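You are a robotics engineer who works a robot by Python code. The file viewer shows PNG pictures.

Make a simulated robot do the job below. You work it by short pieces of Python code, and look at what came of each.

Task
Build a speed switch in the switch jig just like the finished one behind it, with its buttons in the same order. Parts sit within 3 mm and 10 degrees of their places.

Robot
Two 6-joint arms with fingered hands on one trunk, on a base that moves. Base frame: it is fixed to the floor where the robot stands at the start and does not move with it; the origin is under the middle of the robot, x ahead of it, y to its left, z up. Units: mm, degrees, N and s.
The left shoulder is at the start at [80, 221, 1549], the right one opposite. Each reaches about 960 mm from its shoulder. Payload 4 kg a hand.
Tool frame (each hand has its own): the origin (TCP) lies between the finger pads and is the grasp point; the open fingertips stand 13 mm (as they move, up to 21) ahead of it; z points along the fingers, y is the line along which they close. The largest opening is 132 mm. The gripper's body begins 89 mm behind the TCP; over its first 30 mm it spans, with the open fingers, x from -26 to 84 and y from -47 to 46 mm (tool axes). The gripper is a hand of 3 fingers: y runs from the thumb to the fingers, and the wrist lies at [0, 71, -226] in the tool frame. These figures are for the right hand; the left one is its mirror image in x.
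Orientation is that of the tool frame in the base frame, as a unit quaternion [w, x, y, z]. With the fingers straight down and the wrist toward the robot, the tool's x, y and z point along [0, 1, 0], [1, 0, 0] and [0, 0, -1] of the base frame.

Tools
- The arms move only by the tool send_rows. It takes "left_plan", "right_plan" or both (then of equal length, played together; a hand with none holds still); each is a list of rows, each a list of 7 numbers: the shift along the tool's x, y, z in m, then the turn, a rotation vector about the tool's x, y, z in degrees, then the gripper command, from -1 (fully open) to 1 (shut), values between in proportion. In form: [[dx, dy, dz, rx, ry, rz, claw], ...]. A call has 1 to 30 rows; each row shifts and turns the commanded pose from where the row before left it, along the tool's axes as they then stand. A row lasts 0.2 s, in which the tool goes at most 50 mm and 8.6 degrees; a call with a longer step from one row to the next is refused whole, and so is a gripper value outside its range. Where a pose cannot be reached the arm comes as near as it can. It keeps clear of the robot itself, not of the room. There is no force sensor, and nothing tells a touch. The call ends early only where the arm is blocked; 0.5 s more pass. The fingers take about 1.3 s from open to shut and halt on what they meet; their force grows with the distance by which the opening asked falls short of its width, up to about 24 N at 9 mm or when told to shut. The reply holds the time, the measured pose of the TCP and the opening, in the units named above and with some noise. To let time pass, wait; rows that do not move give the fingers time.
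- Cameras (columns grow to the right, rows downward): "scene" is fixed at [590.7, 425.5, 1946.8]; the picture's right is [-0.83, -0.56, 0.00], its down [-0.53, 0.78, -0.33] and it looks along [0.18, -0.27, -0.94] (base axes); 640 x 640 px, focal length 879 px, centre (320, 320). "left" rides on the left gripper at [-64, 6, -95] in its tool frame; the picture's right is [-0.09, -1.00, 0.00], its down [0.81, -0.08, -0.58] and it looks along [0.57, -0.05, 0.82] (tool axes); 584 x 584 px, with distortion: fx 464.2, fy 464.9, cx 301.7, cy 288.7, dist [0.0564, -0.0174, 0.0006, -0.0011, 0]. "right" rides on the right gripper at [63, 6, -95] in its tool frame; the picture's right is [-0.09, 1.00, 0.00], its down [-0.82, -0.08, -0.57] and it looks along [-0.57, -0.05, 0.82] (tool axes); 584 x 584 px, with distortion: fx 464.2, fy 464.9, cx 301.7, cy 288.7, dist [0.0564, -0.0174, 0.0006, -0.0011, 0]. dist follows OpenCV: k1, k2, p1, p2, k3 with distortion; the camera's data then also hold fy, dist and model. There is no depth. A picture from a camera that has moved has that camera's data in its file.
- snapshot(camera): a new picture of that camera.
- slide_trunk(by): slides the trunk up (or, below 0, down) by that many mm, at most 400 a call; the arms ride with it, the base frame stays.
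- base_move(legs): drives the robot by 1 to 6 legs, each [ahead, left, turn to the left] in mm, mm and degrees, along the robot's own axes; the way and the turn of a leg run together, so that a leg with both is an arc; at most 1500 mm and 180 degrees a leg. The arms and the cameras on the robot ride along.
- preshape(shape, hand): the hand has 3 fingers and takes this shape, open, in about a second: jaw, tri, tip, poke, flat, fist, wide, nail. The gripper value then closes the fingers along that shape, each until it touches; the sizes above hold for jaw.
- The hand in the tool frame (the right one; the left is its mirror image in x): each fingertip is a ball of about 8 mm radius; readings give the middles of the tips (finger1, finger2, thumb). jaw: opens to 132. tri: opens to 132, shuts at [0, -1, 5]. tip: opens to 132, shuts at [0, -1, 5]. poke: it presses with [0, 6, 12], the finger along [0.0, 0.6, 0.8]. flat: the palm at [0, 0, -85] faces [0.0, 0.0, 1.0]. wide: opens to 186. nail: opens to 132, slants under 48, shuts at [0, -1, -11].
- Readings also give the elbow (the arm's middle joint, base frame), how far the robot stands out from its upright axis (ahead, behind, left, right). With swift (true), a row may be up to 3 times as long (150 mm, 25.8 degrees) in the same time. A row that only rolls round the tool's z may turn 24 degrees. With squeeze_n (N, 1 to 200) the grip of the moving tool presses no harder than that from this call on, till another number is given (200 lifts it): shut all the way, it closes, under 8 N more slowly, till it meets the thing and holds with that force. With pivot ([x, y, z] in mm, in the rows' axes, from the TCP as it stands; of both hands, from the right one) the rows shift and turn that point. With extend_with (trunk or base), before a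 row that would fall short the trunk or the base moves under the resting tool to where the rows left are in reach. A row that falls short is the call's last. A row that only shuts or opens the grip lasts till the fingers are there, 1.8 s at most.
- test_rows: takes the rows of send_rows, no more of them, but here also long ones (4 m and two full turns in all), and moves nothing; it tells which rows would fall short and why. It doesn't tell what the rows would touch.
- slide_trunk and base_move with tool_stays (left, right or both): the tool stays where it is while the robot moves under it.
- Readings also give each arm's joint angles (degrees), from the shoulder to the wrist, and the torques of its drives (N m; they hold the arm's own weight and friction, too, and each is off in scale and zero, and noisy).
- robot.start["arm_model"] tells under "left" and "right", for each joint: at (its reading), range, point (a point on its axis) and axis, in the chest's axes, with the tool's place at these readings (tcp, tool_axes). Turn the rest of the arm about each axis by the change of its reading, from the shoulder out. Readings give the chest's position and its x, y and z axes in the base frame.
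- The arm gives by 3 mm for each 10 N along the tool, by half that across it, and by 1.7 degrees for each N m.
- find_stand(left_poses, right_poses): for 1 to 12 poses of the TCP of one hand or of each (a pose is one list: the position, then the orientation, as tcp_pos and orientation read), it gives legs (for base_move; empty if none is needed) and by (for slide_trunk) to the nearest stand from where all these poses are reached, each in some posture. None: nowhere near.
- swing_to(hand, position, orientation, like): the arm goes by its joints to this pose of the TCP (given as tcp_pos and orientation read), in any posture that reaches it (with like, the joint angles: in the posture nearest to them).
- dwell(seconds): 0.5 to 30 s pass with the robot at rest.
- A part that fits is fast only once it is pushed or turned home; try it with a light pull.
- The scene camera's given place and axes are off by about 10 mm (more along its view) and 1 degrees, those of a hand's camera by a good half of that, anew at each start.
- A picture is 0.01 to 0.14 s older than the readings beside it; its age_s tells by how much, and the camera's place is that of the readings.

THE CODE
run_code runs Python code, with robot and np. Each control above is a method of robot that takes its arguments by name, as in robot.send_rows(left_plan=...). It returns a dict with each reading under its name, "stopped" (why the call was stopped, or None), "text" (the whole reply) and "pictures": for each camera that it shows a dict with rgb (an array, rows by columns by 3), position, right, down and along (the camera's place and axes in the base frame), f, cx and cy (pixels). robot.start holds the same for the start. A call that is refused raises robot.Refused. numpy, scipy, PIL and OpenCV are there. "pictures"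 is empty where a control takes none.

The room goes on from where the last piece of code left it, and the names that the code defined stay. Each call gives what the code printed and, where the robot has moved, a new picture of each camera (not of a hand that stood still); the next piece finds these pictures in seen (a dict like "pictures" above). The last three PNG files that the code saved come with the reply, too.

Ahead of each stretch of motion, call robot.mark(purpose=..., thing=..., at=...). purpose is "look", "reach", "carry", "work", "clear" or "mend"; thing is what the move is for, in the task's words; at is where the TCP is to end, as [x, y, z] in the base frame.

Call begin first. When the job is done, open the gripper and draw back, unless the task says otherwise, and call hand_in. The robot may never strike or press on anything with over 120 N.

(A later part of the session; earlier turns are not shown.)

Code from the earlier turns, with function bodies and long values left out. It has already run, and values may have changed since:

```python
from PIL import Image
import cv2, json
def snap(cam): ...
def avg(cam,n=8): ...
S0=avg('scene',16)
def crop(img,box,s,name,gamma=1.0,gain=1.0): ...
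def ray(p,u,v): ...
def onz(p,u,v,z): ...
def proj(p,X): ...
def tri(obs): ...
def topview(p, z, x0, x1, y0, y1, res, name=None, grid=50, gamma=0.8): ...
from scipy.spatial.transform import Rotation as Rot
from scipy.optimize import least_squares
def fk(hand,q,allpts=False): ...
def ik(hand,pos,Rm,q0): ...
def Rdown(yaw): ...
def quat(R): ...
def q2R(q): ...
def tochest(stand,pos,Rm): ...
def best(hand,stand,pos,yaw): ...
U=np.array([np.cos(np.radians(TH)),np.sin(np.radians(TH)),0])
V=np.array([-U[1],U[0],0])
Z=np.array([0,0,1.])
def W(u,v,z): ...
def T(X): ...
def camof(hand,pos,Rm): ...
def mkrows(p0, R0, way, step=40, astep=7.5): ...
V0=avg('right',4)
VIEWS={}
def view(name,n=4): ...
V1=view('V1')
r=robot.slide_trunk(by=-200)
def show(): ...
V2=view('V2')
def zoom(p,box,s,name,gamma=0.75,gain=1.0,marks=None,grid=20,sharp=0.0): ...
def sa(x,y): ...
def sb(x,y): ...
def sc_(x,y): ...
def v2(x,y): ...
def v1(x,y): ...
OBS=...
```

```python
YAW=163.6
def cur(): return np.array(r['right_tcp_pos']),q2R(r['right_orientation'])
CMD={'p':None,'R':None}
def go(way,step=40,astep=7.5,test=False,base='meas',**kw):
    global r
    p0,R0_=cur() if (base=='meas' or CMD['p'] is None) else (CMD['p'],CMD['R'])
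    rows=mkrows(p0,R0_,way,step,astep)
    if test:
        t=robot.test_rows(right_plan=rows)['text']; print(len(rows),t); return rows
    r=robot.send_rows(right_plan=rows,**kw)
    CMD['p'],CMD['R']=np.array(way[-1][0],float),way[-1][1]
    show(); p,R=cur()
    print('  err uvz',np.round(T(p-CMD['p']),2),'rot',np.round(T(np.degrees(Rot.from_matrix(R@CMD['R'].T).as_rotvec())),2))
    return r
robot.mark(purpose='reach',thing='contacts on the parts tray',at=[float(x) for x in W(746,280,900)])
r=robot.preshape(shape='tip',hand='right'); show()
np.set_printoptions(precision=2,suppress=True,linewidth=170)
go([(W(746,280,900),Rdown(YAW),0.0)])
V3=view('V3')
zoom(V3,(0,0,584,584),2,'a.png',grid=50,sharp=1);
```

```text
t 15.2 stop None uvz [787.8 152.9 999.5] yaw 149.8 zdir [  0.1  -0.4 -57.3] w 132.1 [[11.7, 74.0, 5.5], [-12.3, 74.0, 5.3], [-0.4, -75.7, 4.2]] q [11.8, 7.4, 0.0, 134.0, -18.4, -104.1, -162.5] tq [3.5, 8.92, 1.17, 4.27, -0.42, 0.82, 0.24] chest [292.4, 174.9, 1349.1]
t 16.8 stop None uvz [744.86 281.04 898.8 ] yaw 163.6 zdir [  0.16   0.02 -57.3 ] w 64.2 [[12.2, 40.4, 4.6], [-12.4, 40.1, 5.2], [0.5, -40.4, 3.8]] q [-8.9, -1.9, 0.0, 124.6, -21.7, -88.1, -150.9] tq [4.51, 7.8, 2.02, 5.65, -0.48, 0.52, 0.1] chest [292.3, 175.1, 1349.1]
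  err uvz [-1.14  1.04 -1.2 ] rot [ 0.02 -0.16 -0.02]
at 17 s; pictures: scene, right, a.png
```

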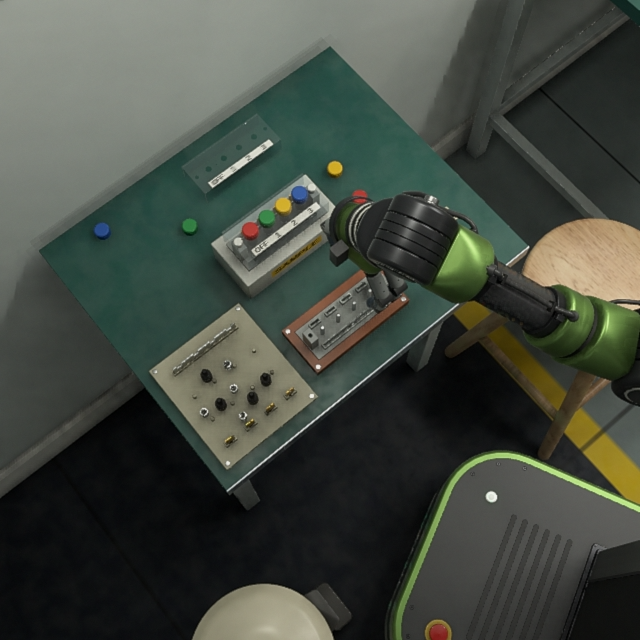

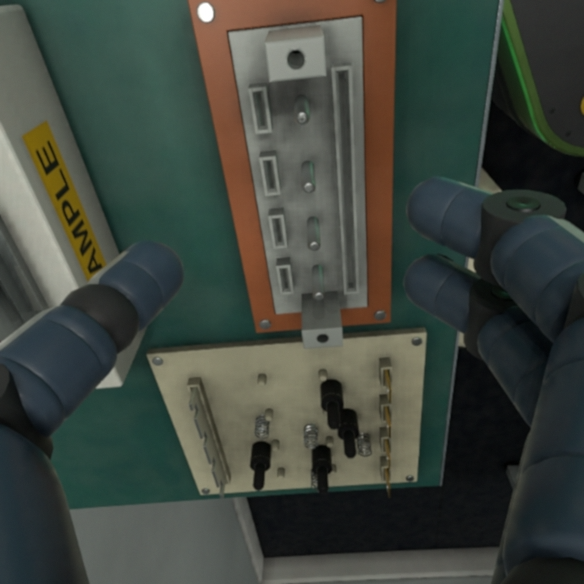

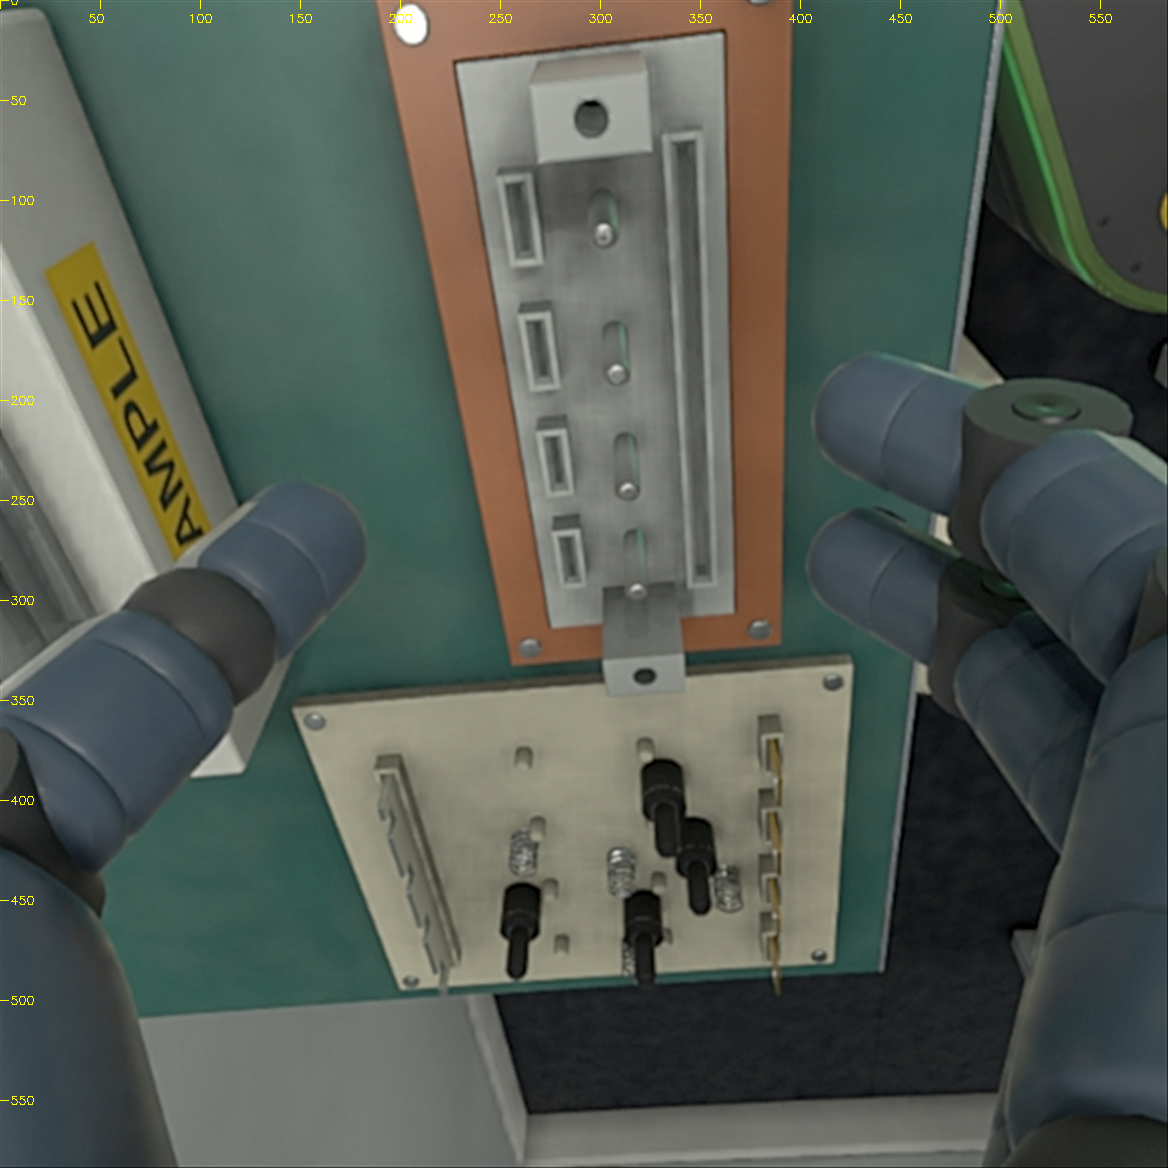

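```python
go([(W(722,415,880),Rdown(YAW),0.5)])
V4=view('V4')
zoom(V3,(180,0,420,190),5,'a.png',sharp=1)
zoom(V3,(220,170,440,360),5,'b.png',sharp=1)
zoom(V4,(0,0,584,584),2,'c.png',grid=50,sharp=1);
```

```text
t 18.7 stop None uvz [723.62 415.51 880.4 ] yaw 163.6 zdir [ -0.11   0.23 -57.3 ] w 33.1 [[11.8, 24.5, 4.8], [-11.8, 24.6, 5.3], [0.6, -24.4, 3.9]] q [-26.0, 8.2, 0.0, 109.2, -30.3, -90.1, -135.2] tq [3.47, 12.39, 1.44, 5.77, -0.59, 0.6, 0.17] chest [292.5, 175.9, 1347.8]
  err uvz [1.62 0.51 0.4 ] rot [ 0.23  0.11 -0.02]
at 19 s; pictures: scene, right, a.png, b.png, c.png
```

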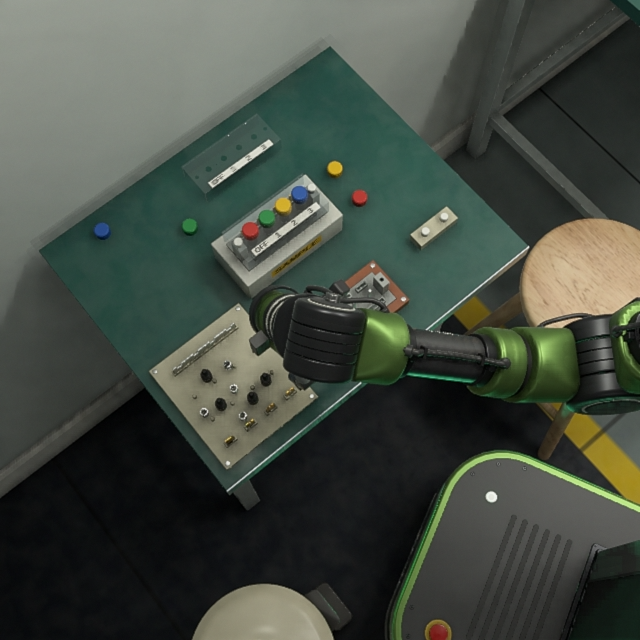

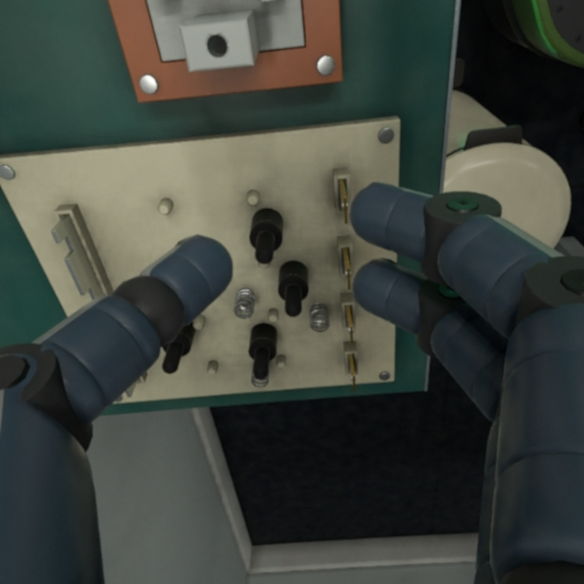

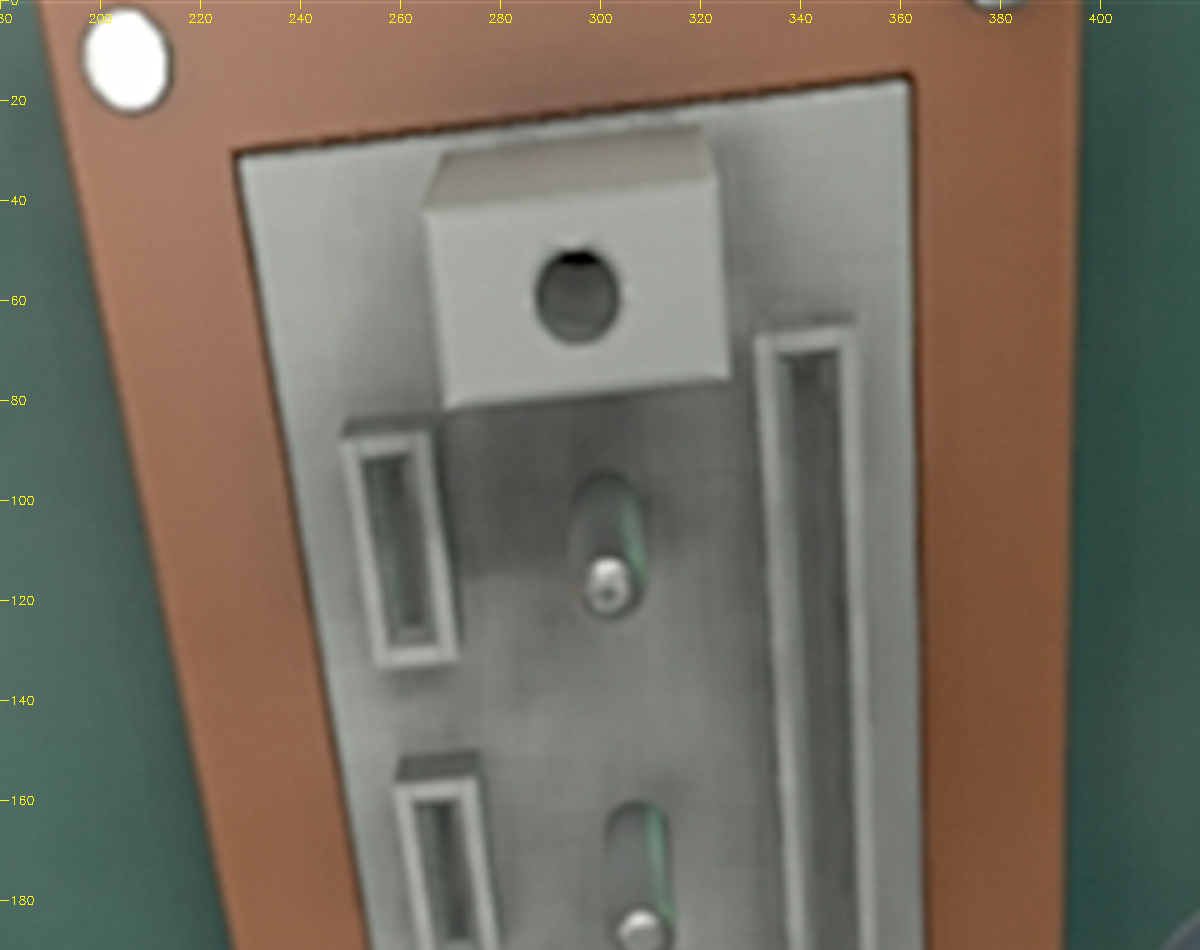

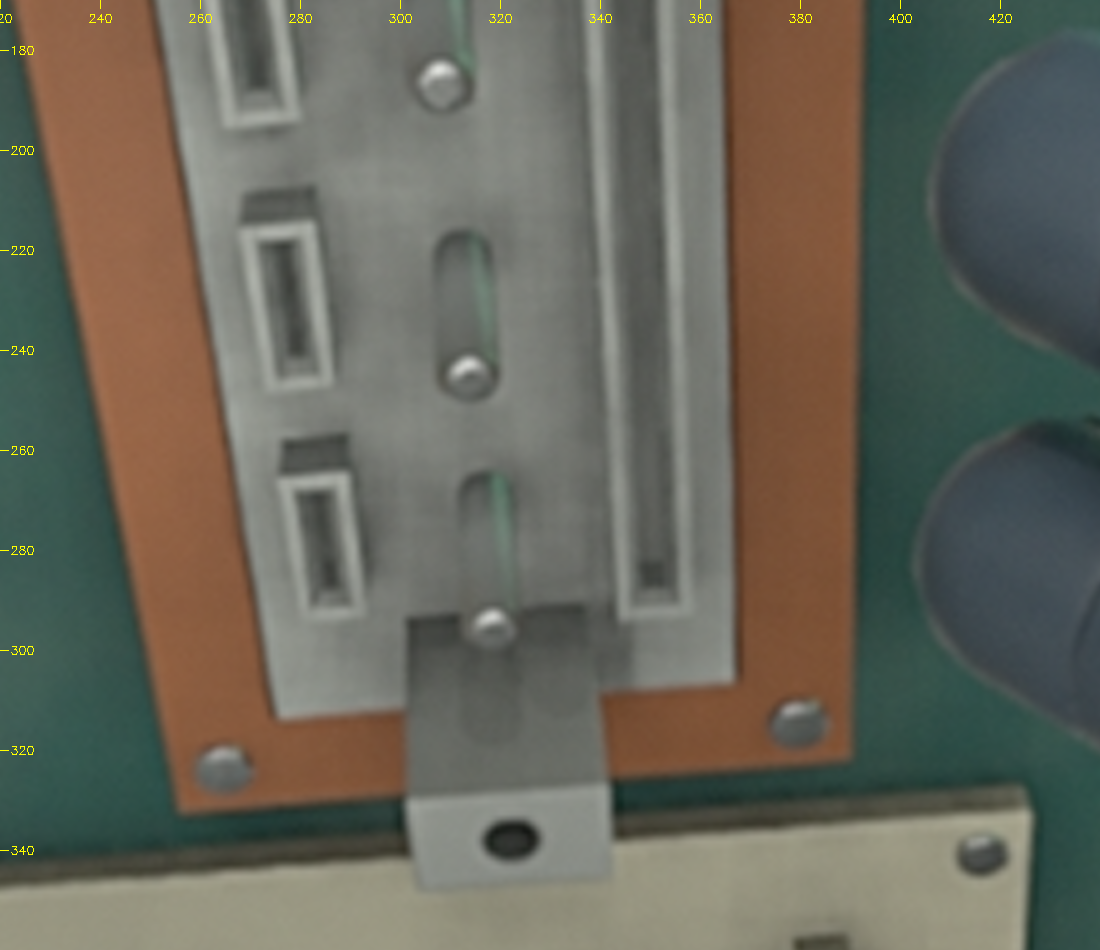

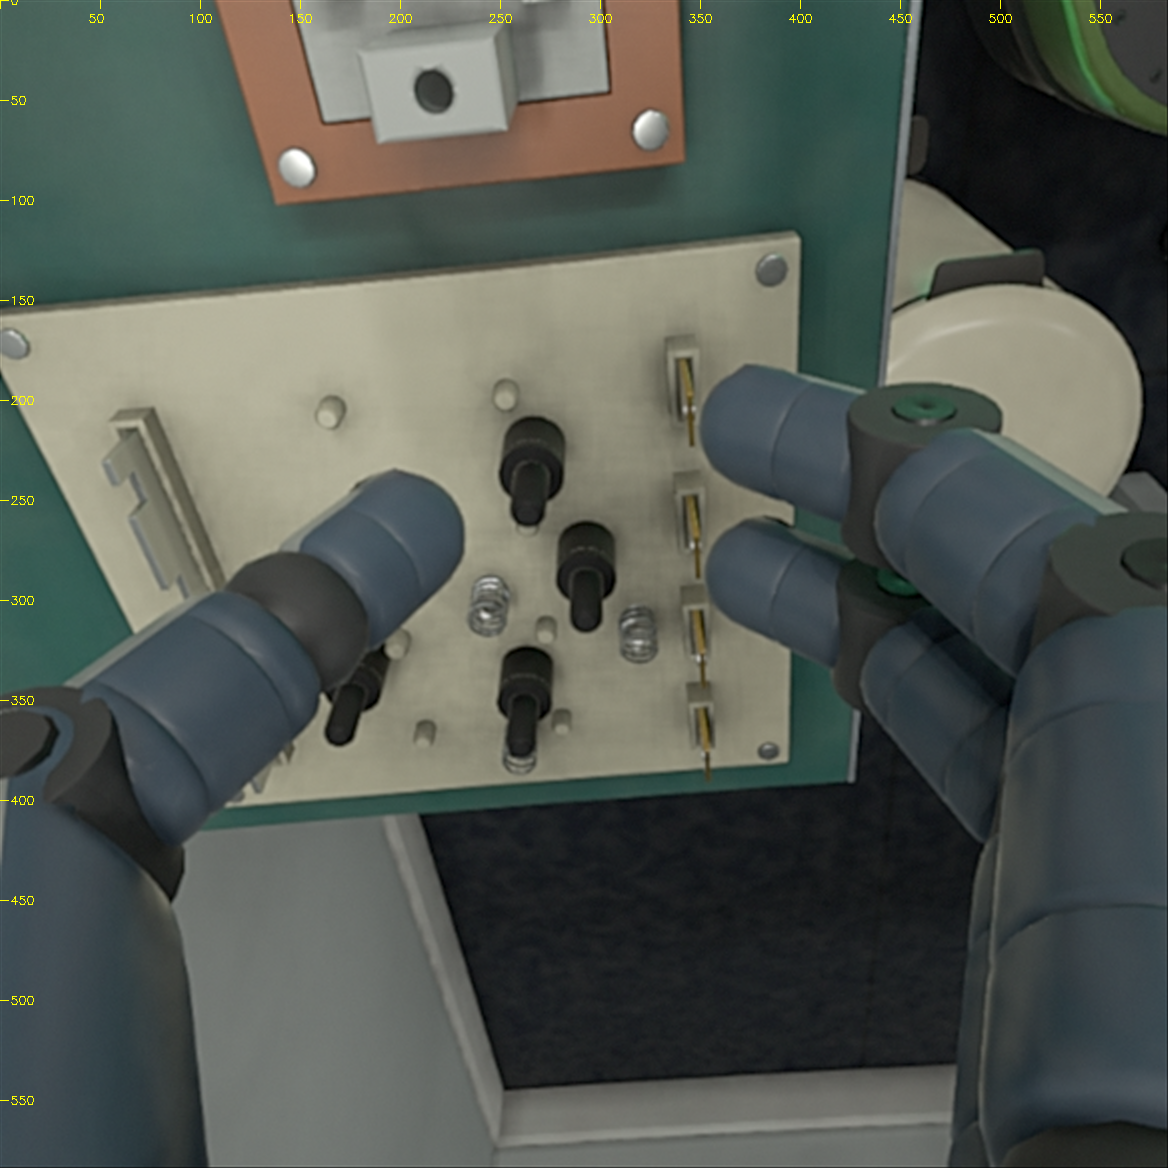

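```python
zoom(V4,(100,0,420,220),4,'a.png',sharp=1)
zoom(V4,(210,160,410,400),5,'b.png',sharp=1)
zoom(V3,(140,320,440,510),4.5,'c.png',sharp=1);
```

```text
at 19 s; pictures: a.png, b.png, c.png
```

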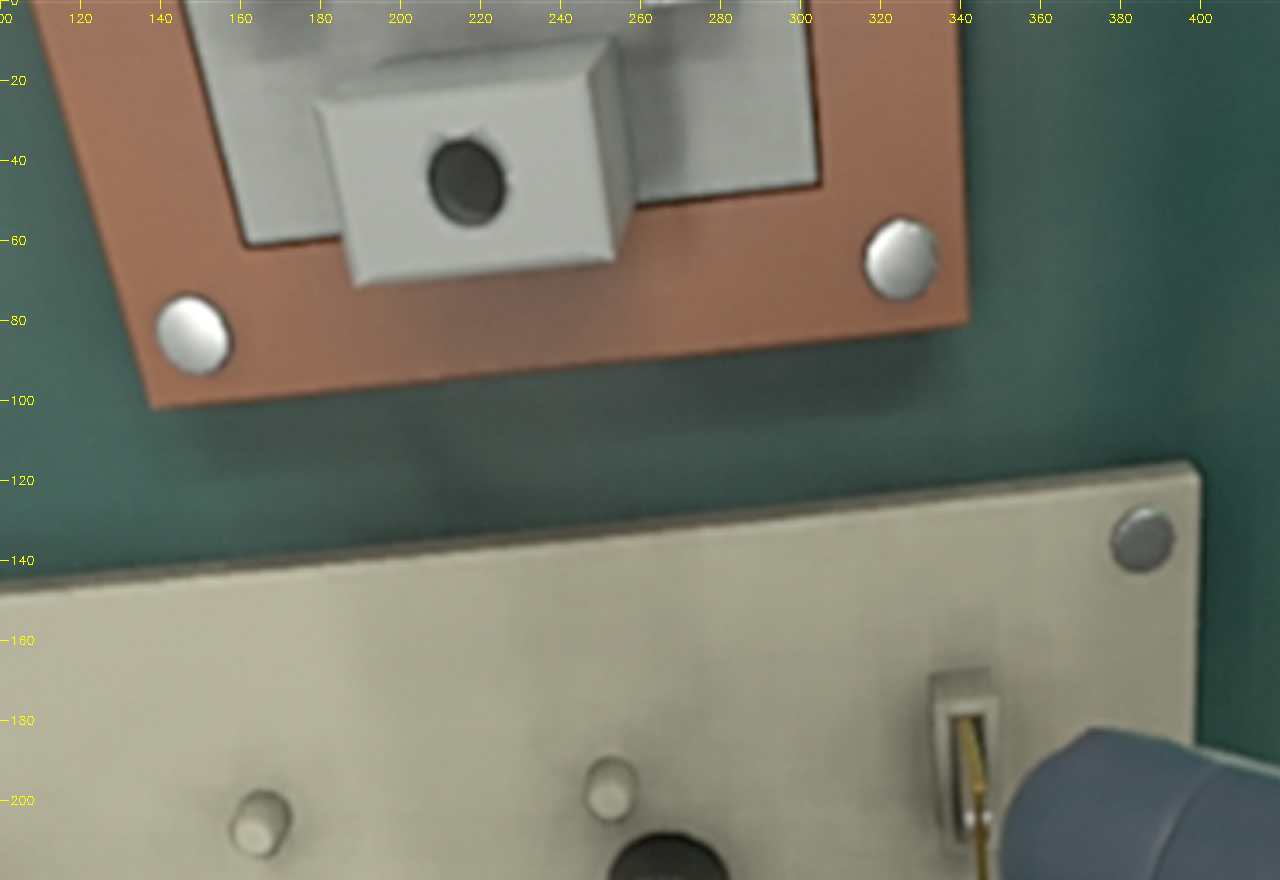

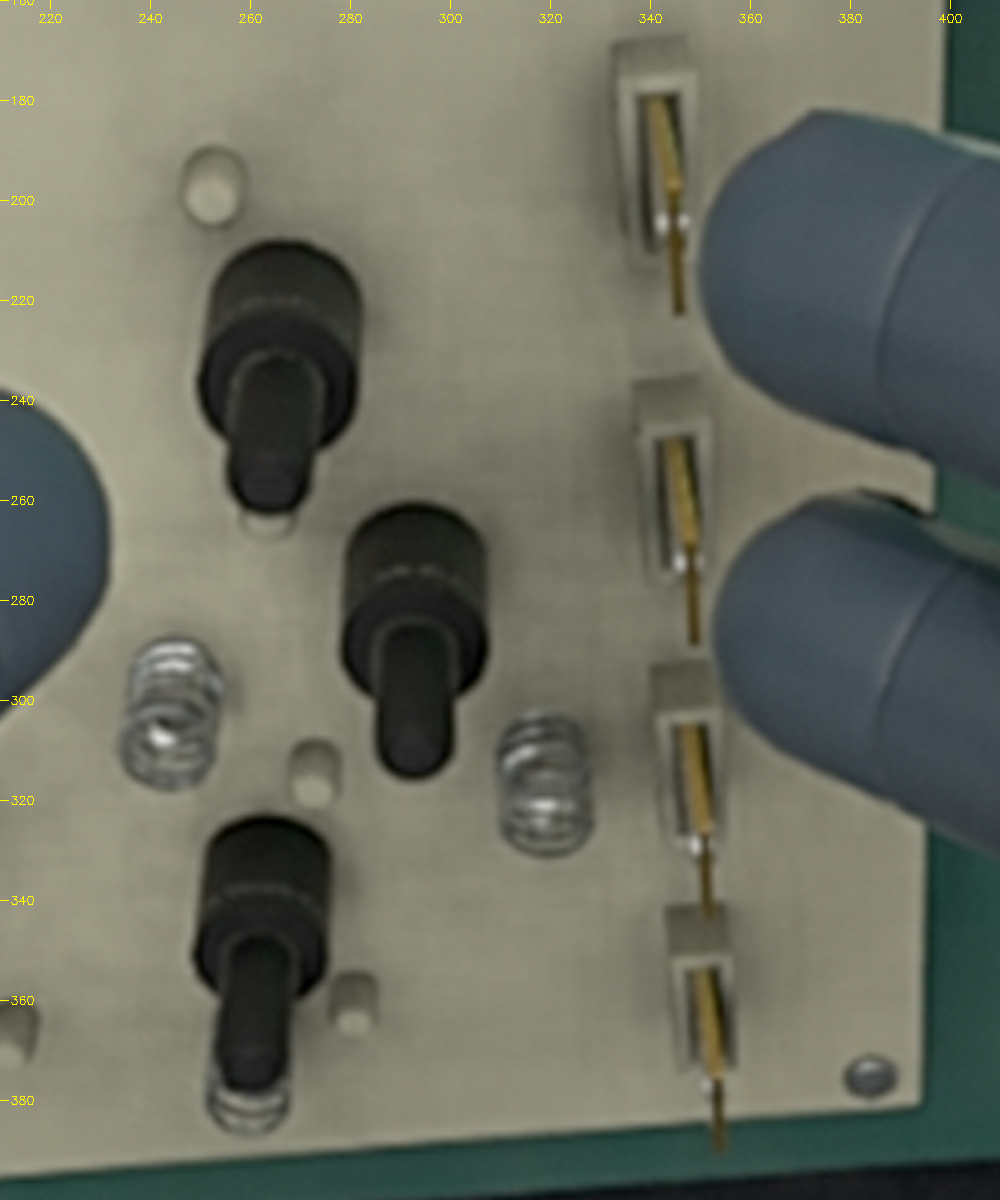

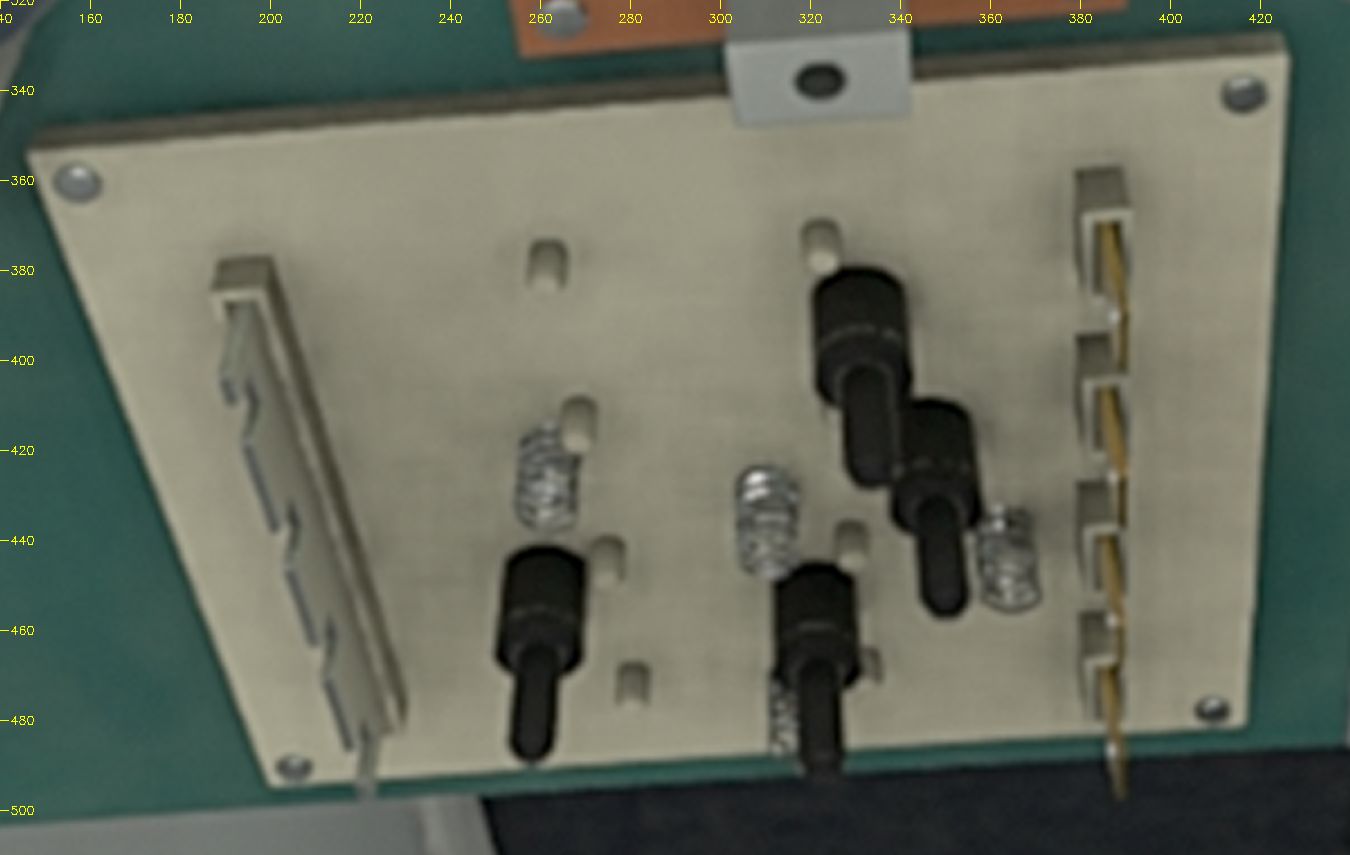

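```python
def camR(p):
    M=np.stack([p['right'],p['down'],p['along']],1); u_,_,vt=np.linalg.svd(M); return u_@vt
for k,p in VIEWS.items():
    if k=='S': continue
    print(k,p['R'].T@(p['position']-p['tcp']),np.degrees(Rot.from_matrix((V4['R'].T@camR(V4)).T@p['R'].T@camR(p)).as_rotvec()))
def f3a(x,y): return (180+x/5,y/5)
def f3b(x,y): return (220+x/5,170+y/5)
def f3c(x,y): return (140+x/4.5,320+y/4.5)
def f4a(x,y): return (100+x/4,y/4)
def f4b(x,y): return (210+x/5,160+y/5)
def add(v,d):
    for n,uv in d.items(): OBS.setdefault(n,{})[v]=uv
add('V3',{'jsBR':f3a(127,60),'hR':f3a(578,297),'p4':f3a(606,590),'p3':f3b(441,84),'p2':f3b(468,375),'p1':f3b(491,628),'hL':f3b(512,839),'jsBL':f3b(223,768),'jsFL':f3b(799,722),'jcBL':f3b(178,814),'jcFL':f3b(853,760),'tsFR':f3b(982,854),'tcFR':f3b(1033,808),'tsBR':f3c(78,183),'tsBL':f3c(293,768),'tsFL':f3c(1212,709),'tcFL':f3c(1247,724),'tcBL':f3c(270,787),'tcBR':f3c(26,151),'a1':f3c(547,280),'b1':f3c(823,259),'b3':f3c(851,560)})
add('V4',{'jsBL':f4a(194,334),'jsFL':f4a(901,259),'hL':f4a(467,181),'jcBL':f4a(152,408),'jcFL':f4a(969,321),'tsFR':f4a(1142,540),'tcFR':f4a(1201,476),'a1':f4a(258,836),'b1':f4a(610,801),'tsFL':f4b(870,1076),'tcFL':f4b(921,1104),'b3':f4b(314,790),'tsBR':(6.5,171.5)})
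add('V2',{'jcBL':v2(292,786),'jcFL':v2(604,708),'tcFR':v2(697,711),'tcFL':v2(748,1084),'tcBL':v2(187,1196),'tcBR':v2(40,872)})
add('S',{'tcFR':sb(888,533),'tcFL':sb(437,898),'tcBL':sb(46,405),'tcBR':sb(494,66)})
for k in ('V3','V4'):
    p=VIEWS[k]; print(k,proj(p,p['tcp']+p['tips']@p['R'].T))
```

```text
V0 [ 61.91   7.44 -95.07] [-0.14 -0.11 -0.2 ]
V1 [ 62.34   4.61 -95.36] [ 0.25 -0.21 -0.36]
V2 [ 63.58   5.56 -94.21] [-0.05  0.04 -0.2 ]
V3 [ 63.58   6.52 -96.34] [-0.05 -0.17 -0.17]
V4 [ 63.     8.3  -94.34] [ 0. -0.  0.]
V3 [[465.73 208.17]
 [453.63 291.52]
 [143.8  277.48]]
V4 [[389.36 217.73]
 [388.07 297.08]
 [194.95 275.89]]
at 19 s; pictures: none, as the robot has not moved
```

```python
RT=np.stack([U,V,Z],0)  # base -> table frame
HE={'t':np.zeros(3),'r':np.zeros(3)}; SE={'t':np.zeros(3),'r':np.zeros(3)}
def tcam(p,he=None,d=None):
    # corrected camera in table frame
    he=he or (HE if 'dist' in p else SE)
    Rc=RT@camR(p); pos=RT@p['position']
    pos=pos+Rc@he['t']; Rc=Rc@Rot.from_rotvec(np.radians(he['r'])).as_matrix()
    if d is not None:
        pos=pos+d[:3]; Rc=Rot.from_rotvec(np.radians(d[3:])).as_matrix()@Rc
    c=dict(p); c['position']=pos; c['right'],c['down'],c['along']=Rc.T
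    return c
def BA(OBS,views,pn=(0.01,0.002),verbose=True):
    names=[n for n,o in OBS.items() if sum(k in views for k in o)>=2]
    X0=np.array([tri([(tcam(VIEWS[k]),*uv) for k,uv in OBS[n].items() if k in views])[0] for n in names])
    hv=[k for k in views if k!='S']
    def unpack(x):
        he={'t':x[:3],'r':x[3:6]}; se={'t':x[6:9],'r':x[9:12]}
        D={k:x[12+6*i:18+6*i] for i,k in enumerate(hv)}
        return he,se,D,x[12+6*len(hv):].reshape(-1,3)
    def f(x,rep=False):
        he,se,D,X=unpack(x); out=[]
        for k in views:
            c=tcam(VIEWS[k],se if k=='S' else he,D.get(k))
            idx=[i for i,n in enumerate(names) if k in OBS[n]]
            e=np.atleast_2d(proj(c,X[idx]))-np.array([OBS[names[i]][k] for i in idx])
            if rep: print(k,len(idx),'rms px %.2f'%np.sqrt((e**2).mean()),D.get(k),[(names[i],e[j].round(1)) for j,i in enumerate(idx) if np.abs(e[j]).max()>0.8])
            out.append(e.ravel()/0.3)
        out+= [he['t']/4,he['r']/0.5,se['t']/10,se['r']/1]
        for k in hv: out+=[D[k][:3]/pn[0],D[k][3:]/pn[1]]
        return np.concatenate(out)
    x0=np.r_[HE['t'],HE['r'],SE['t'],SE['r'],np.zeros(6*len(hv)),X0.ravel()]
    s=least_squares(f,x0,x_scale='jac')
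    he,se,D,X=unpack(s.x)
    sd=np.sqrt(np.diag(np.linalg.inv(s.jac.T@s.jac)))
    if verbose:
        f(s.x,True); print('cost',s.cost,'he',he,sd[:6],'se',se)
    return he,se,D,dict(zip(names,X))
he,se,D,LM=BA(OBS,['S','V1','V2','V3','V4'])
for n,x in LM.items(): print(n,x)
he2,se2,D2,LM2=BA(OBS,['S','V1','V2','V3','V4'],pn=(0.5,0.1))
```

```text
S 18 rms px 0.20 None []
V1 14 rms px 0.39 [-0.  0.  0.  0.  0.  0.] [('p1', array([0.4, 0.9]))]
V2 20 rms px 0.32 [ 0.   -0.   -0.01 -0.   -0.   -0.  ] [('tsFL', array([-0.2, -0.8]))]
V3 22 rms px 0.34 [-0.  0. -0. -0.  0.  0.] [('tsBR', array([ 0.9, -0.5])), ('jcBL', array([ 0.9, -0. ]))]
V4 13 rms px 0.35 [ 0. -0.  0.  0. -0.  0.] []
cost 108.29893668930858 he {'t': array([ 6.23,  5.12, -1.44]), 'r': array([0.05, 0.98, 0.23])} [0.87 2.1  3.15 0.03 0.03 0.03] se {'t': array([-5.42, 16.58,  1.92]), 'r': array([-0.24, -0.52, -0.62])}
jsFR [701.71 235.66 792.1 ]
jsBR [767.46 236.1  792.33]
jsBL [765.58 390.26 791.3 ]
jsFL [699.75 389.47 791.86]
hR [734.54 249.64 824.02]
hL [733.09 375.87 823.6 ]
p4 [734.34 270.93 815.62]
p3 [733.95 298.59 815.97]
p2 [733.71 326.5  816.11]
p1 [733.46 354.45 816.52]
tsFR [675.53 420.06 782.41]
tsBR [838.9  422.21 780.32]
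tsBL [837.37 565.32 782.18]
tsFL [674.03 562.72 783.35]
jcBL [771.37 396.31 791.58]
jcFL [693.76 395.12 792.57]
tcFR [669.47 414.37 781.48]
tcFL [667.72 568.35 782.95]
tcBL [842.73 570.77 781.84]
tcBR [844.66 415.52 780.88]
a1 [774.74 442.54 786.38]
b1 [734.93 441.61 787.16]
b3 [734.23 507.78 788.78]
S 18 rms px 0.17 None []
V1 14 rms px 0.20 [-0.21  0.24  0.21  0.01  0.08 -0.05] []
V2 20 rms px 0.19 [ 0.14  0.05  0.1  -0.08 -0.02 -0.01] []
V3 22 rms px 0.18 [-0.03 -0.17 -1.11  0.07  0.06  0.03] []
V4 13 rms px 0.10 [ 0.11 -0.13  0.81  0.02 -0.07  0.03] []
cost 38.13509029830215 he {'t': array([ 3.26, -1.83, -2.71]), 'r': array([-0.07,  0.64,  0.35])} [2.94 3.27 3.61 0.15 0.17 0.24] se {'t': array([-1.19, 11.75,  2.1 ]), 'r': array([-0.24, -0.6 , -0.3 ])}
at 19 s; pictures: none, as the robot has not moved
```

```python
from scipy.ndimage import map_coordinates, gaussian_filter1d
def samp(img,pts):
    return np.stack([map_coordinates(img[...,c],[pts[...,1],pts[...,0]],order=1,mode='nearest') for c in range(3)],-1)
def findedge(img,P0,N,rng=4,minG=2.0,pol=None):
    # P0,N: (n,2); returns offsets and strength
    ts=np.arange(-rng-1,rng+1.01,0.25)
    pts=P0[:,None,:]+ts[None,:,None]*N[:,None,:]
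    Tn=np.stack([-N[:,1],N[:,0]],1)[:,None,:]
    v=(samp(img,pts)+samp(img,pts+Tn)+samp(img,pts-Tn))/3
    g=gaussian_filter1d(v,2.5,axis=1,order=1,mode='nearest')*4
    G=np.linalg.norm(g,axis=2) if pol is None else np.maximum(g@np.asarray(pol,float)/np.linalg.norm(pol),0)
    G[:,:3]=0;G[:,-3:]=0
    i=G.argmax(1); n=np.arange(len(i)); i=np.clip(i,1,len(ts)-2)
    a,b,c=G[n,i-1],G[n,i],G[n,i+1]
    d=0.5*(a-c)/np.minimum(a-2*b+c,-1e-9)
    ok=(b>minG)&(i>3)&(i<len(ts)-4)&(P0>3).all(1)&(P0<img.shape[0]-4).all(1)
    return ts[i]+0.25*d,b,ok
def ballsil(c,X,rad,angs):
    d=X-c['position']; L=np.linalg.norm(d); d=d/L
    e1=c['right']-d*(c['right']@d); e1/=np.linalg.norm(e1); e2=np.cross(d,e1)
    a=np.radians(angs)[:,None]; rr=rad*np.sqrt(1-(rad/L)**2)
    return proj(c,X-d*rad*rad/L+rr*(np.cos(a)*e1+np.sin(a)*e2))
def rays(c,uv):
    K=np.array([[c['f'],0,c['cx']],[0,c.get('fy',c['f']),c['cy']],[0,0,1]])
    xy=cv2.undistortPoints(np.array(uv,float).reshape(-1,1,2),K,np.array(c.get('dist',np.zeros(5))))[:,0]
    d=xy[:,:1]*c['right']+xy[:,1:]*c['down']+c['along']
    return d/np.linalg.norm(d,axis=1)[:,None]
CAM0={k:V4[k] for k in ('f','fy','cx','cy','dist')}; CAM0.update(position=np.zeros(3),right=np.array([1.,0,0]),down=np.array([0,1.,0]),along=np.array([0,0,1.]))
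def fitball(p,uv0,L,angs,rad=8.0,rng=5):
    X=rays(CAM0,[uv0])[0]*L
    for it in range(3):
        S_=ballsil(CAM0,X,rad,angs); ctr=proj(CAM0,X); N=S_-ctr; N/=np.linalg.norm(N,axis=1)[:,None]
        o,g,ok=findedge(p['rgb'],S_,N,rng if it==0 else 2.5,1.0); E=(S_+o[:,None]*N)[ok]; d=rays(CAM0,E)
        s=least_squares(lambda X:np.linalg.norm(np.cross(d,X),axis=1)-rad,X,loss='soft_l1',f_scale=0.08); X=s.x
    return X,E,np.std(s.fun)
BALL={}
spec={'V4':[((379,214),112,np.arange(115,235,4)),((379,287),122,np.arange(120,240,4)),((206,266),122,np.arange(-85,45,4))],
      'V3':[((436,207),116,np.arange(120,235,4)),((431,283),125,np.arange(120,240,4)),((156,270),128,np.arange(-90,45,4))],
      'V2':[((577,193),132,np.arange(140,250,4)),((556,272),140,np.arange(140,250,4)),((30,278),140,np.arange(-100,10,4))]}
ims=[]
for k,sp in spec.items():
    mk=[]
    for j,(uv,L,an) in enumerate(sp):
        X,E,sd=fitball(VIEWS[k],uv,L,an); BALL[k,j]=(X,E); print(k,j,X,np.linalg.norm(X),len(E),round(sd,3)); mk+=list(E)
    ims.append(zoom(VIEWS[k],(0,150,584,330),2.2,None,marks=mk,grid=0,gamma=0.6))
Image.fromarray(np.vstack(ims)).save('a.png')
```

```text
V4 0 [ 20.68 -20.   123.7 ] 127.00240795214492 29 0.274
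V4 1 [ 7.94 -0.58 -0.8 ] 8.00002206886098 9 0.0
V4 2 [-25.29  -5.12 115.73] 118.56774035927698 33 0.039
V3 0 [ 35.31 -21.26 120.29] 127.15956791419597 29 0.143
V3 1 [ 36.2   -1.84 129.11] 134.0969330380297 30 0.261
V3 2 [-37.72  -3.84 115.02] 121.11068132867426 34 0.163
V2 0 [ 66.22 -22.27 111.53] 131.6035733431297 28 0.108
V2 1 [ 69.75  -4.44 126.9 ] 144.87057192255602 28 0.143
V2 2 [-62.6   -0.67 111.92] 128.242809811089 23 0.314
at 19 s; pictures: a.png
```

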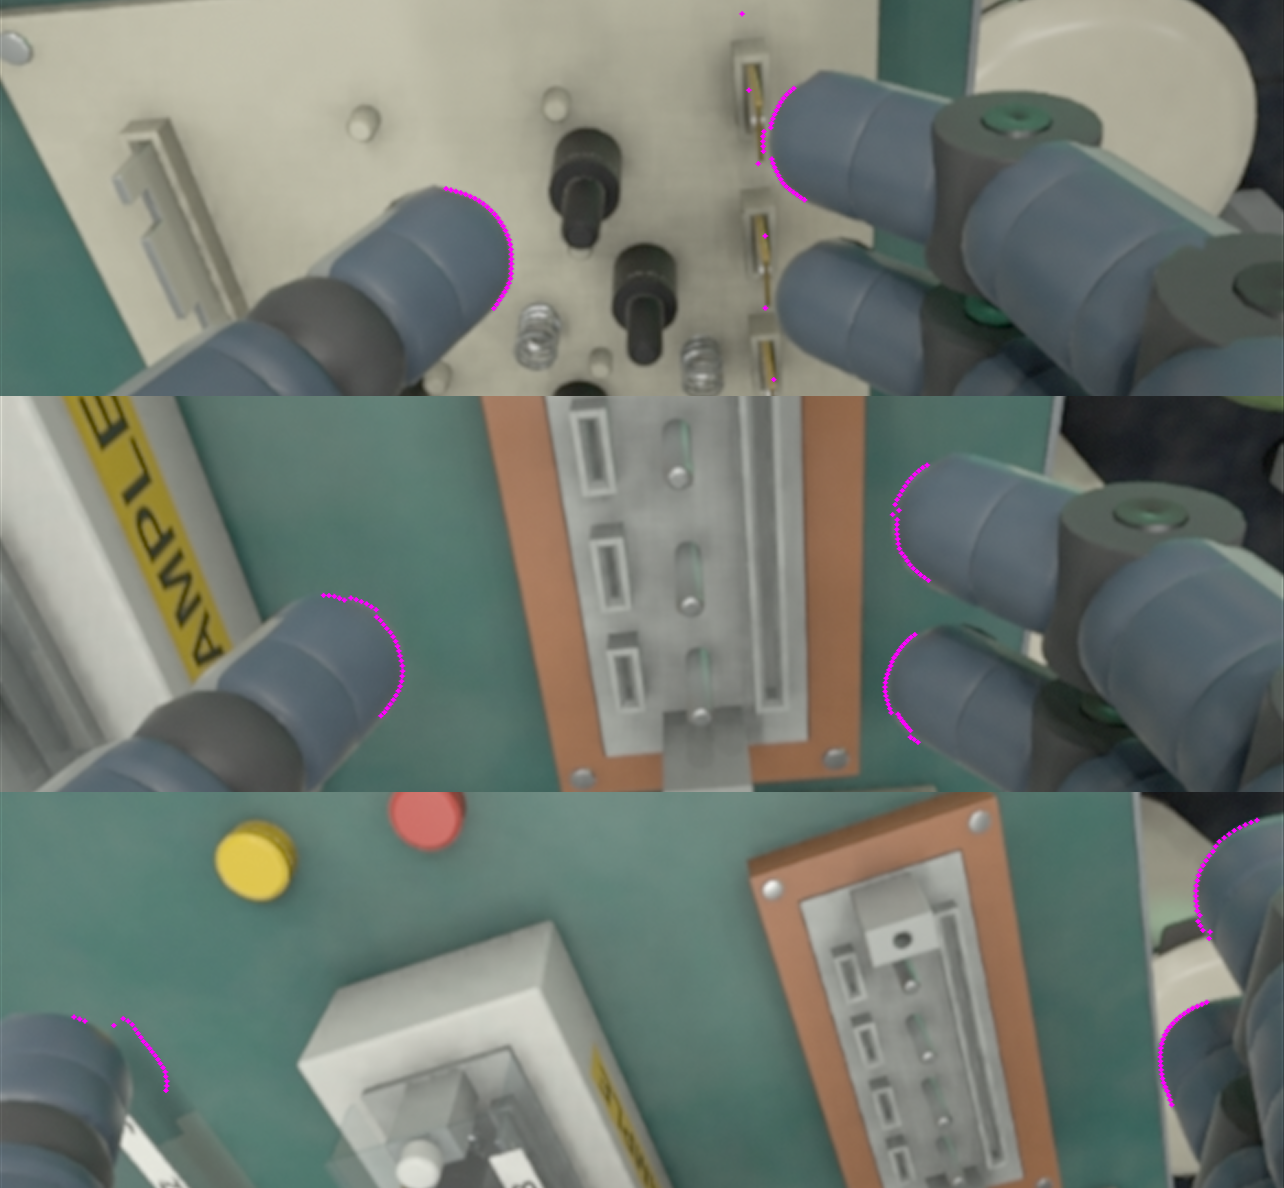

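```python
hv=[k for k in VIEWS if k!='S']
NR=Rot.from_matrix([VIEWS[k]['R'].T@camR(VIEWS[k]) for k in hv]).mean().as_matrix()
NT=np.mean([VIEWS[k]['R'].T@(VIEWS[k]['position']-VIEWS[k]['tcp']) for k in hv],0); print(NR*100,NT)
def toolcam(he=None):
    he=he or HE
    c=dict(CAM0); c['position']=NT+NR@he['t']; c['right'],c['down'],c['along']=(NR@Rot.from_rotvec(np.radians(he['r'])).as_matrix()).T
    return c
pols={('V4',0):(1,1,0.6),('V4',1):(1,1,0.6),('V4',2):(1,1,0.6),('V3',0):(-1,0.3,-1),('V3',1):(-1,0.3,-1),('V3',2):(-1,0.3,-1),('V2',0):None,('V2',1):None,('V2',2):(0,1,0)}
he=dict(he2); rad=8.0
def ballres(he,rad,BALL):
    c=toolcam(he); out=[]
    for (k,j),E in BALL.items():
        d=rays(c,E); out.append(np.linalg.norm(np.cross(d,VIEWS[k]['tips'][j]-c['position']),axis=1)-rad)
    return out
BE={k:v[1] for k,v in BALL.items() if k not in [('V4',1),('V2',2)]}
for it in range(3):
    s=least_squares(lambda x:np.r_[np.concatenate(ballres({'t':x[:3],'r':x[3:6]},x[6],BE))/1.0,(x[3:6]-he2['r'])/0.2,(x[6]-8)/0.3],np.r_[he['t'],he['r'],rad],loss='soft_l1',f_scale=0.5)
    he={'t':s.x[:3],'r':s.x[3:6]}; rad=s.x[6]; print(he,rad)
    c=toolcam(he); BE={}
    for k,sp in spec.items():
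        for j,(_,_,an) in enumerate(sp):
            X=VIEWS[k]['tips'][j]; S_=ballsil(c,X,rad,an); N=S_-proj(c,X); N/=np.linalg.norm(N,axis=1)[:,None]
            o,g,ok=findedge(VIEWS[k]['rgb'],S_,N,3,1.0,pols[k,j]); BE[k,j]=(S_+o[:,None]*N)[ok]
for k,e in zip(BE,ballres(he,rad,BE)): print(k,len(e),e.mean().round(2),e.std().round(2))
print(toolcam(he)['position'])
ims=[zoom(VIEWS[k],(0,150,584,330),2.2,None,marks=[ballsil(c,X,rad,np.arange(0,361,10)) for X in VIEWS[k]['tips']],grid=0,gamma=0.6) for k in spec]
Image.fromarray(np.vstack(ims)).save('a.png')
```

```text
[[ -9.19 -81.41 -57.34]
 [ 99.58  -7.48  -5.33]
 [  0.04 -57.58  81.76]] [ 62.88   6.49 -95.06]
{'t': array([  5.21,   2.13, -11.81]), 'r': array([-0.13, -1.36,  0.2 ])} 8.30556024836052
{'t': array([  2.8 ,   2.41, -10.71]), 'r': array([-0.1 , -0.26, -0.11])} 8.211710834646551
{'t': array([  2.4 ,   2.46, -10.64]), 'r': array([-0.09, -0.1 , -0.16])} 8.169488058839752
('V4', 0) 30 -0.07 0.2
('V4', 1) 30 -0.12 0.24
('V4', 2) 33 -0.36 0.37
('V3', 0) 26 -0.18 0.46
('V3', 1) 27 0.68 0.21
('V3', 2) 20 0.22 0.33
('V2', 0) 28 -0.06 0.14
('V2', 1) 28 -0.16 0.33
('V2', 2) 28 0.19 0.07
[  66.76    9.26 -105.18]
at 19 s; pictures: a.png
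```

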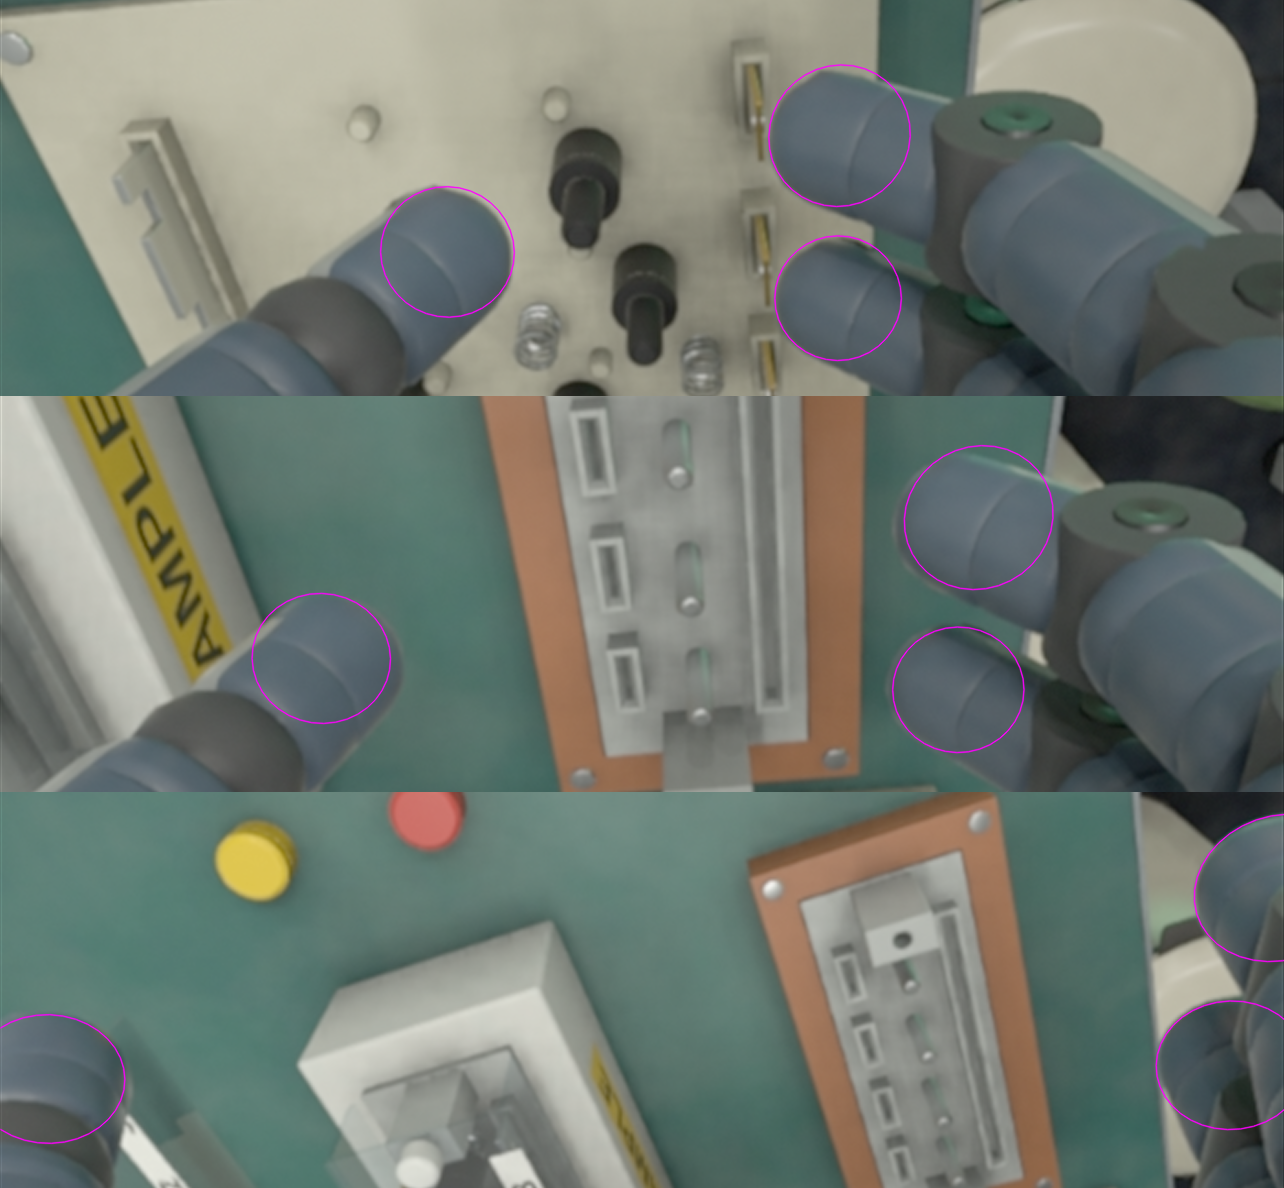

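```python
BE={k:v[1] for k,v in BALL.items() if k not in [('V4',1),('V2',2),('V4',0)]}|{k:BE[k] for k in [('V4',1),('V2',2),('V4',0)]}
LEVEL=[['jsFR','jsBR','jsBL','jsFL'],['hR','hL'],['p1','p2','p3','p4'],['tsFR','tsBR','tsBL','tsFL'],['jcBL','jcFL'],['tcFR','tcFL','tcBL','tcBR'],['a1','b1','b3']]
def BA2(OBS,views,pn=(0.6,0.12),verbose=True):
    names=[n for n,o in OBS.items() if sum(k in views for k in o)>=2]
    X0=np.array([tri([(tcam(VIEWS[k]),*uv) for k,uv in OBS[n].items() if k in views])[0] for n in names])
    hv=[k for k in views if k!='S']; bk=list(BE); bd={k:rays(CAM0,BE[k][::3]) for k in bk}
    n1=13+6*len(hv); n2=n1+3*len(bk)
    def unpack(x):
        he={'t':x[:3],'r':x[3:6]}; se={'t':x[6:9],'r':x[9:12]}
        D={k:x[13+6*i:19+6*i] for i,k in enumerate(hv)}
        return he,se,x[12],D,x[n1:n2].reshape(-1,3),x[n2:].reshape(-1,3)
    def f(x,rep=False):
        he,se,rad,D,B,X=unpack(x); out=[]
        for k in views:
            c=tcam(VIEWS[k],se if k=='S' else he,D.get(k))
            idx=[i for i,n in enumerate(names) if k in OBS[n]]
            e=np.atleast_2d(proj(c,X[idx]))-np.array([OBS[names[i]][k] for i in idx])
            if rep: print(k,len(idx),'rms px %.2f'%np.sqrt((e**2).mean()),D.get(k),[(names[i],e[j].round(1)) for j,i in enumerate(idx) if np.abs(e[j]).max()>0.8])
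            out.append(e.ravel()/0.25)
        out+= [he['t']/6,he['r']/0.6,se['t']/10,se['r']/1,[(rad-8.2)/0.2]]
        for k in hv: out+=[D[k][:3]/pn[0],D[k][3:]/pn[1]]
        for g in LEVEL:
            z=np.array([X[names.index(n),2] for n in g if n in names]); out.append((z-z.mean())/0.1)
        c=toolcam(he); Rc=np.stack([c['right'],c['down'],c['along']],1)
        for i,k in enumerate(bk):
            tp=VIEWS[k[0]]['tips'][k[1]].copy(); tp[0]=(12,-12,0)[k[1]]; tp[2]=(5,5,4)[k[1]]
            out.append((np.linalg.norm(np.cross(bd[k]@Rc.T,tp+B[i]-c['position']),axis=1)-rad)/0.2); out.append(B[i]/[0.15,0.7,0.4])
        if rep: print('B',B.round(1).tolist(),'rad',rad)
        return np.concatenate(out)
    x0=np.r_[HE['t'],HE['r'],SE['t'],SE['r'],8.2,np.zeros(6*len(hv)+3*len(bk)),X0.ravel()]
    s=least_squares(f,x0,x_scale='jac')
    he,se,rad,D,B,X=unpack(s.x)
    sd=np.sqrt(np.diag(np.linalg.inv(s.jac.T@s.jac)))
    if verbose:
        f(s.x,True); print('cost',s.cost,'he',he,sd[:6],'se',se)
    return he,se,D,dict(zip(names,X))
HE=dict(he);SE=dict(se2)
HE,SE,DV,LM=BA2(OBS,['S','V1','V2','V3','V4'])
for n,x in LM.items(): print(n,x)
print(toolcam()['position'])
```

```text
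S 18 rms px 0.19 None []
V1 14 rms px 0.21 [-0.36  0.85  0.47  0.07  0.11 -0.07] []
V2 20 rms px 0.20 [ 0.36  0.34  0.69 -0.08 -0.05 -0.02] []
V3 22 rms px 0.20 [ 0.02 -0.56 -1.43  0.03  0.07  0.02] []
V4 13 rms px 0.11 [ 0.   -0.65  0.26 -0.04 -0.06  0.03] []
B [[0.0, -1.0, 0.0], [0.0, -0.7, 0.1], [0.1, -0.5, 0.5], [-0.0, 0.8, -0.2], [-0.1, 0.3, -0.3], [0.0, 0.7, 0.0], [0.0, 0.3, 0.1], [0.0, 0.1, 0.2], [-0.1, 0.2, -0.5]] rad 8.504396363577703
cost 96.75004476029173 he {'t': array([  0.79,   2.66, -10.81]), 'r': array([0.08, 0.48, 0.14])} [0.35 0.24 0.61 0.1  0.1  0.08] se {'t': array([ 0.93,  8.67, -6.09]), 'r': array([-0.08, -0.71, -0.37])}
jsFR [707.59 227.07 796.4 ]
jsBR [773.77 227.44 796.42]
jsBL [772.54 381.47 796.39]
jsFL [706.32 380.93 796.37]
hR [740.51 241.1  828.59]
hL [739.57 367.15 828.55]
p4 [740.45 262.26 820.66]
p3 [740.16 290.06 820.68]
p2 [740.03 318.07 820.67]
p1 [739.88 346.31 820.69]
tsFR [682.09 411.99 786.23]
tsBR [846.29 413.18 786.22]
tsBL [845.43 557.99 786.25]
tsFL [681.03 556.33 786.27]
jcBL [778.39 387.47 796.75]
jcFL [700.29 386.68 796.77]
tcFR [676.04 406.08 785.62]
tcFL [674.66 562.08 785.73]
tcBL [850.93 563.64 785.71]
tcBR [852.02 407.1  785.66]
a1 [782.03 434.13 791.32]
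b1 [741.98 433.59 791.34]
b3 [741.64 501.82 791.36]
[  66.84    7.65 -105.44]
at 19 s; pictures: none, as the robot has not moved
```

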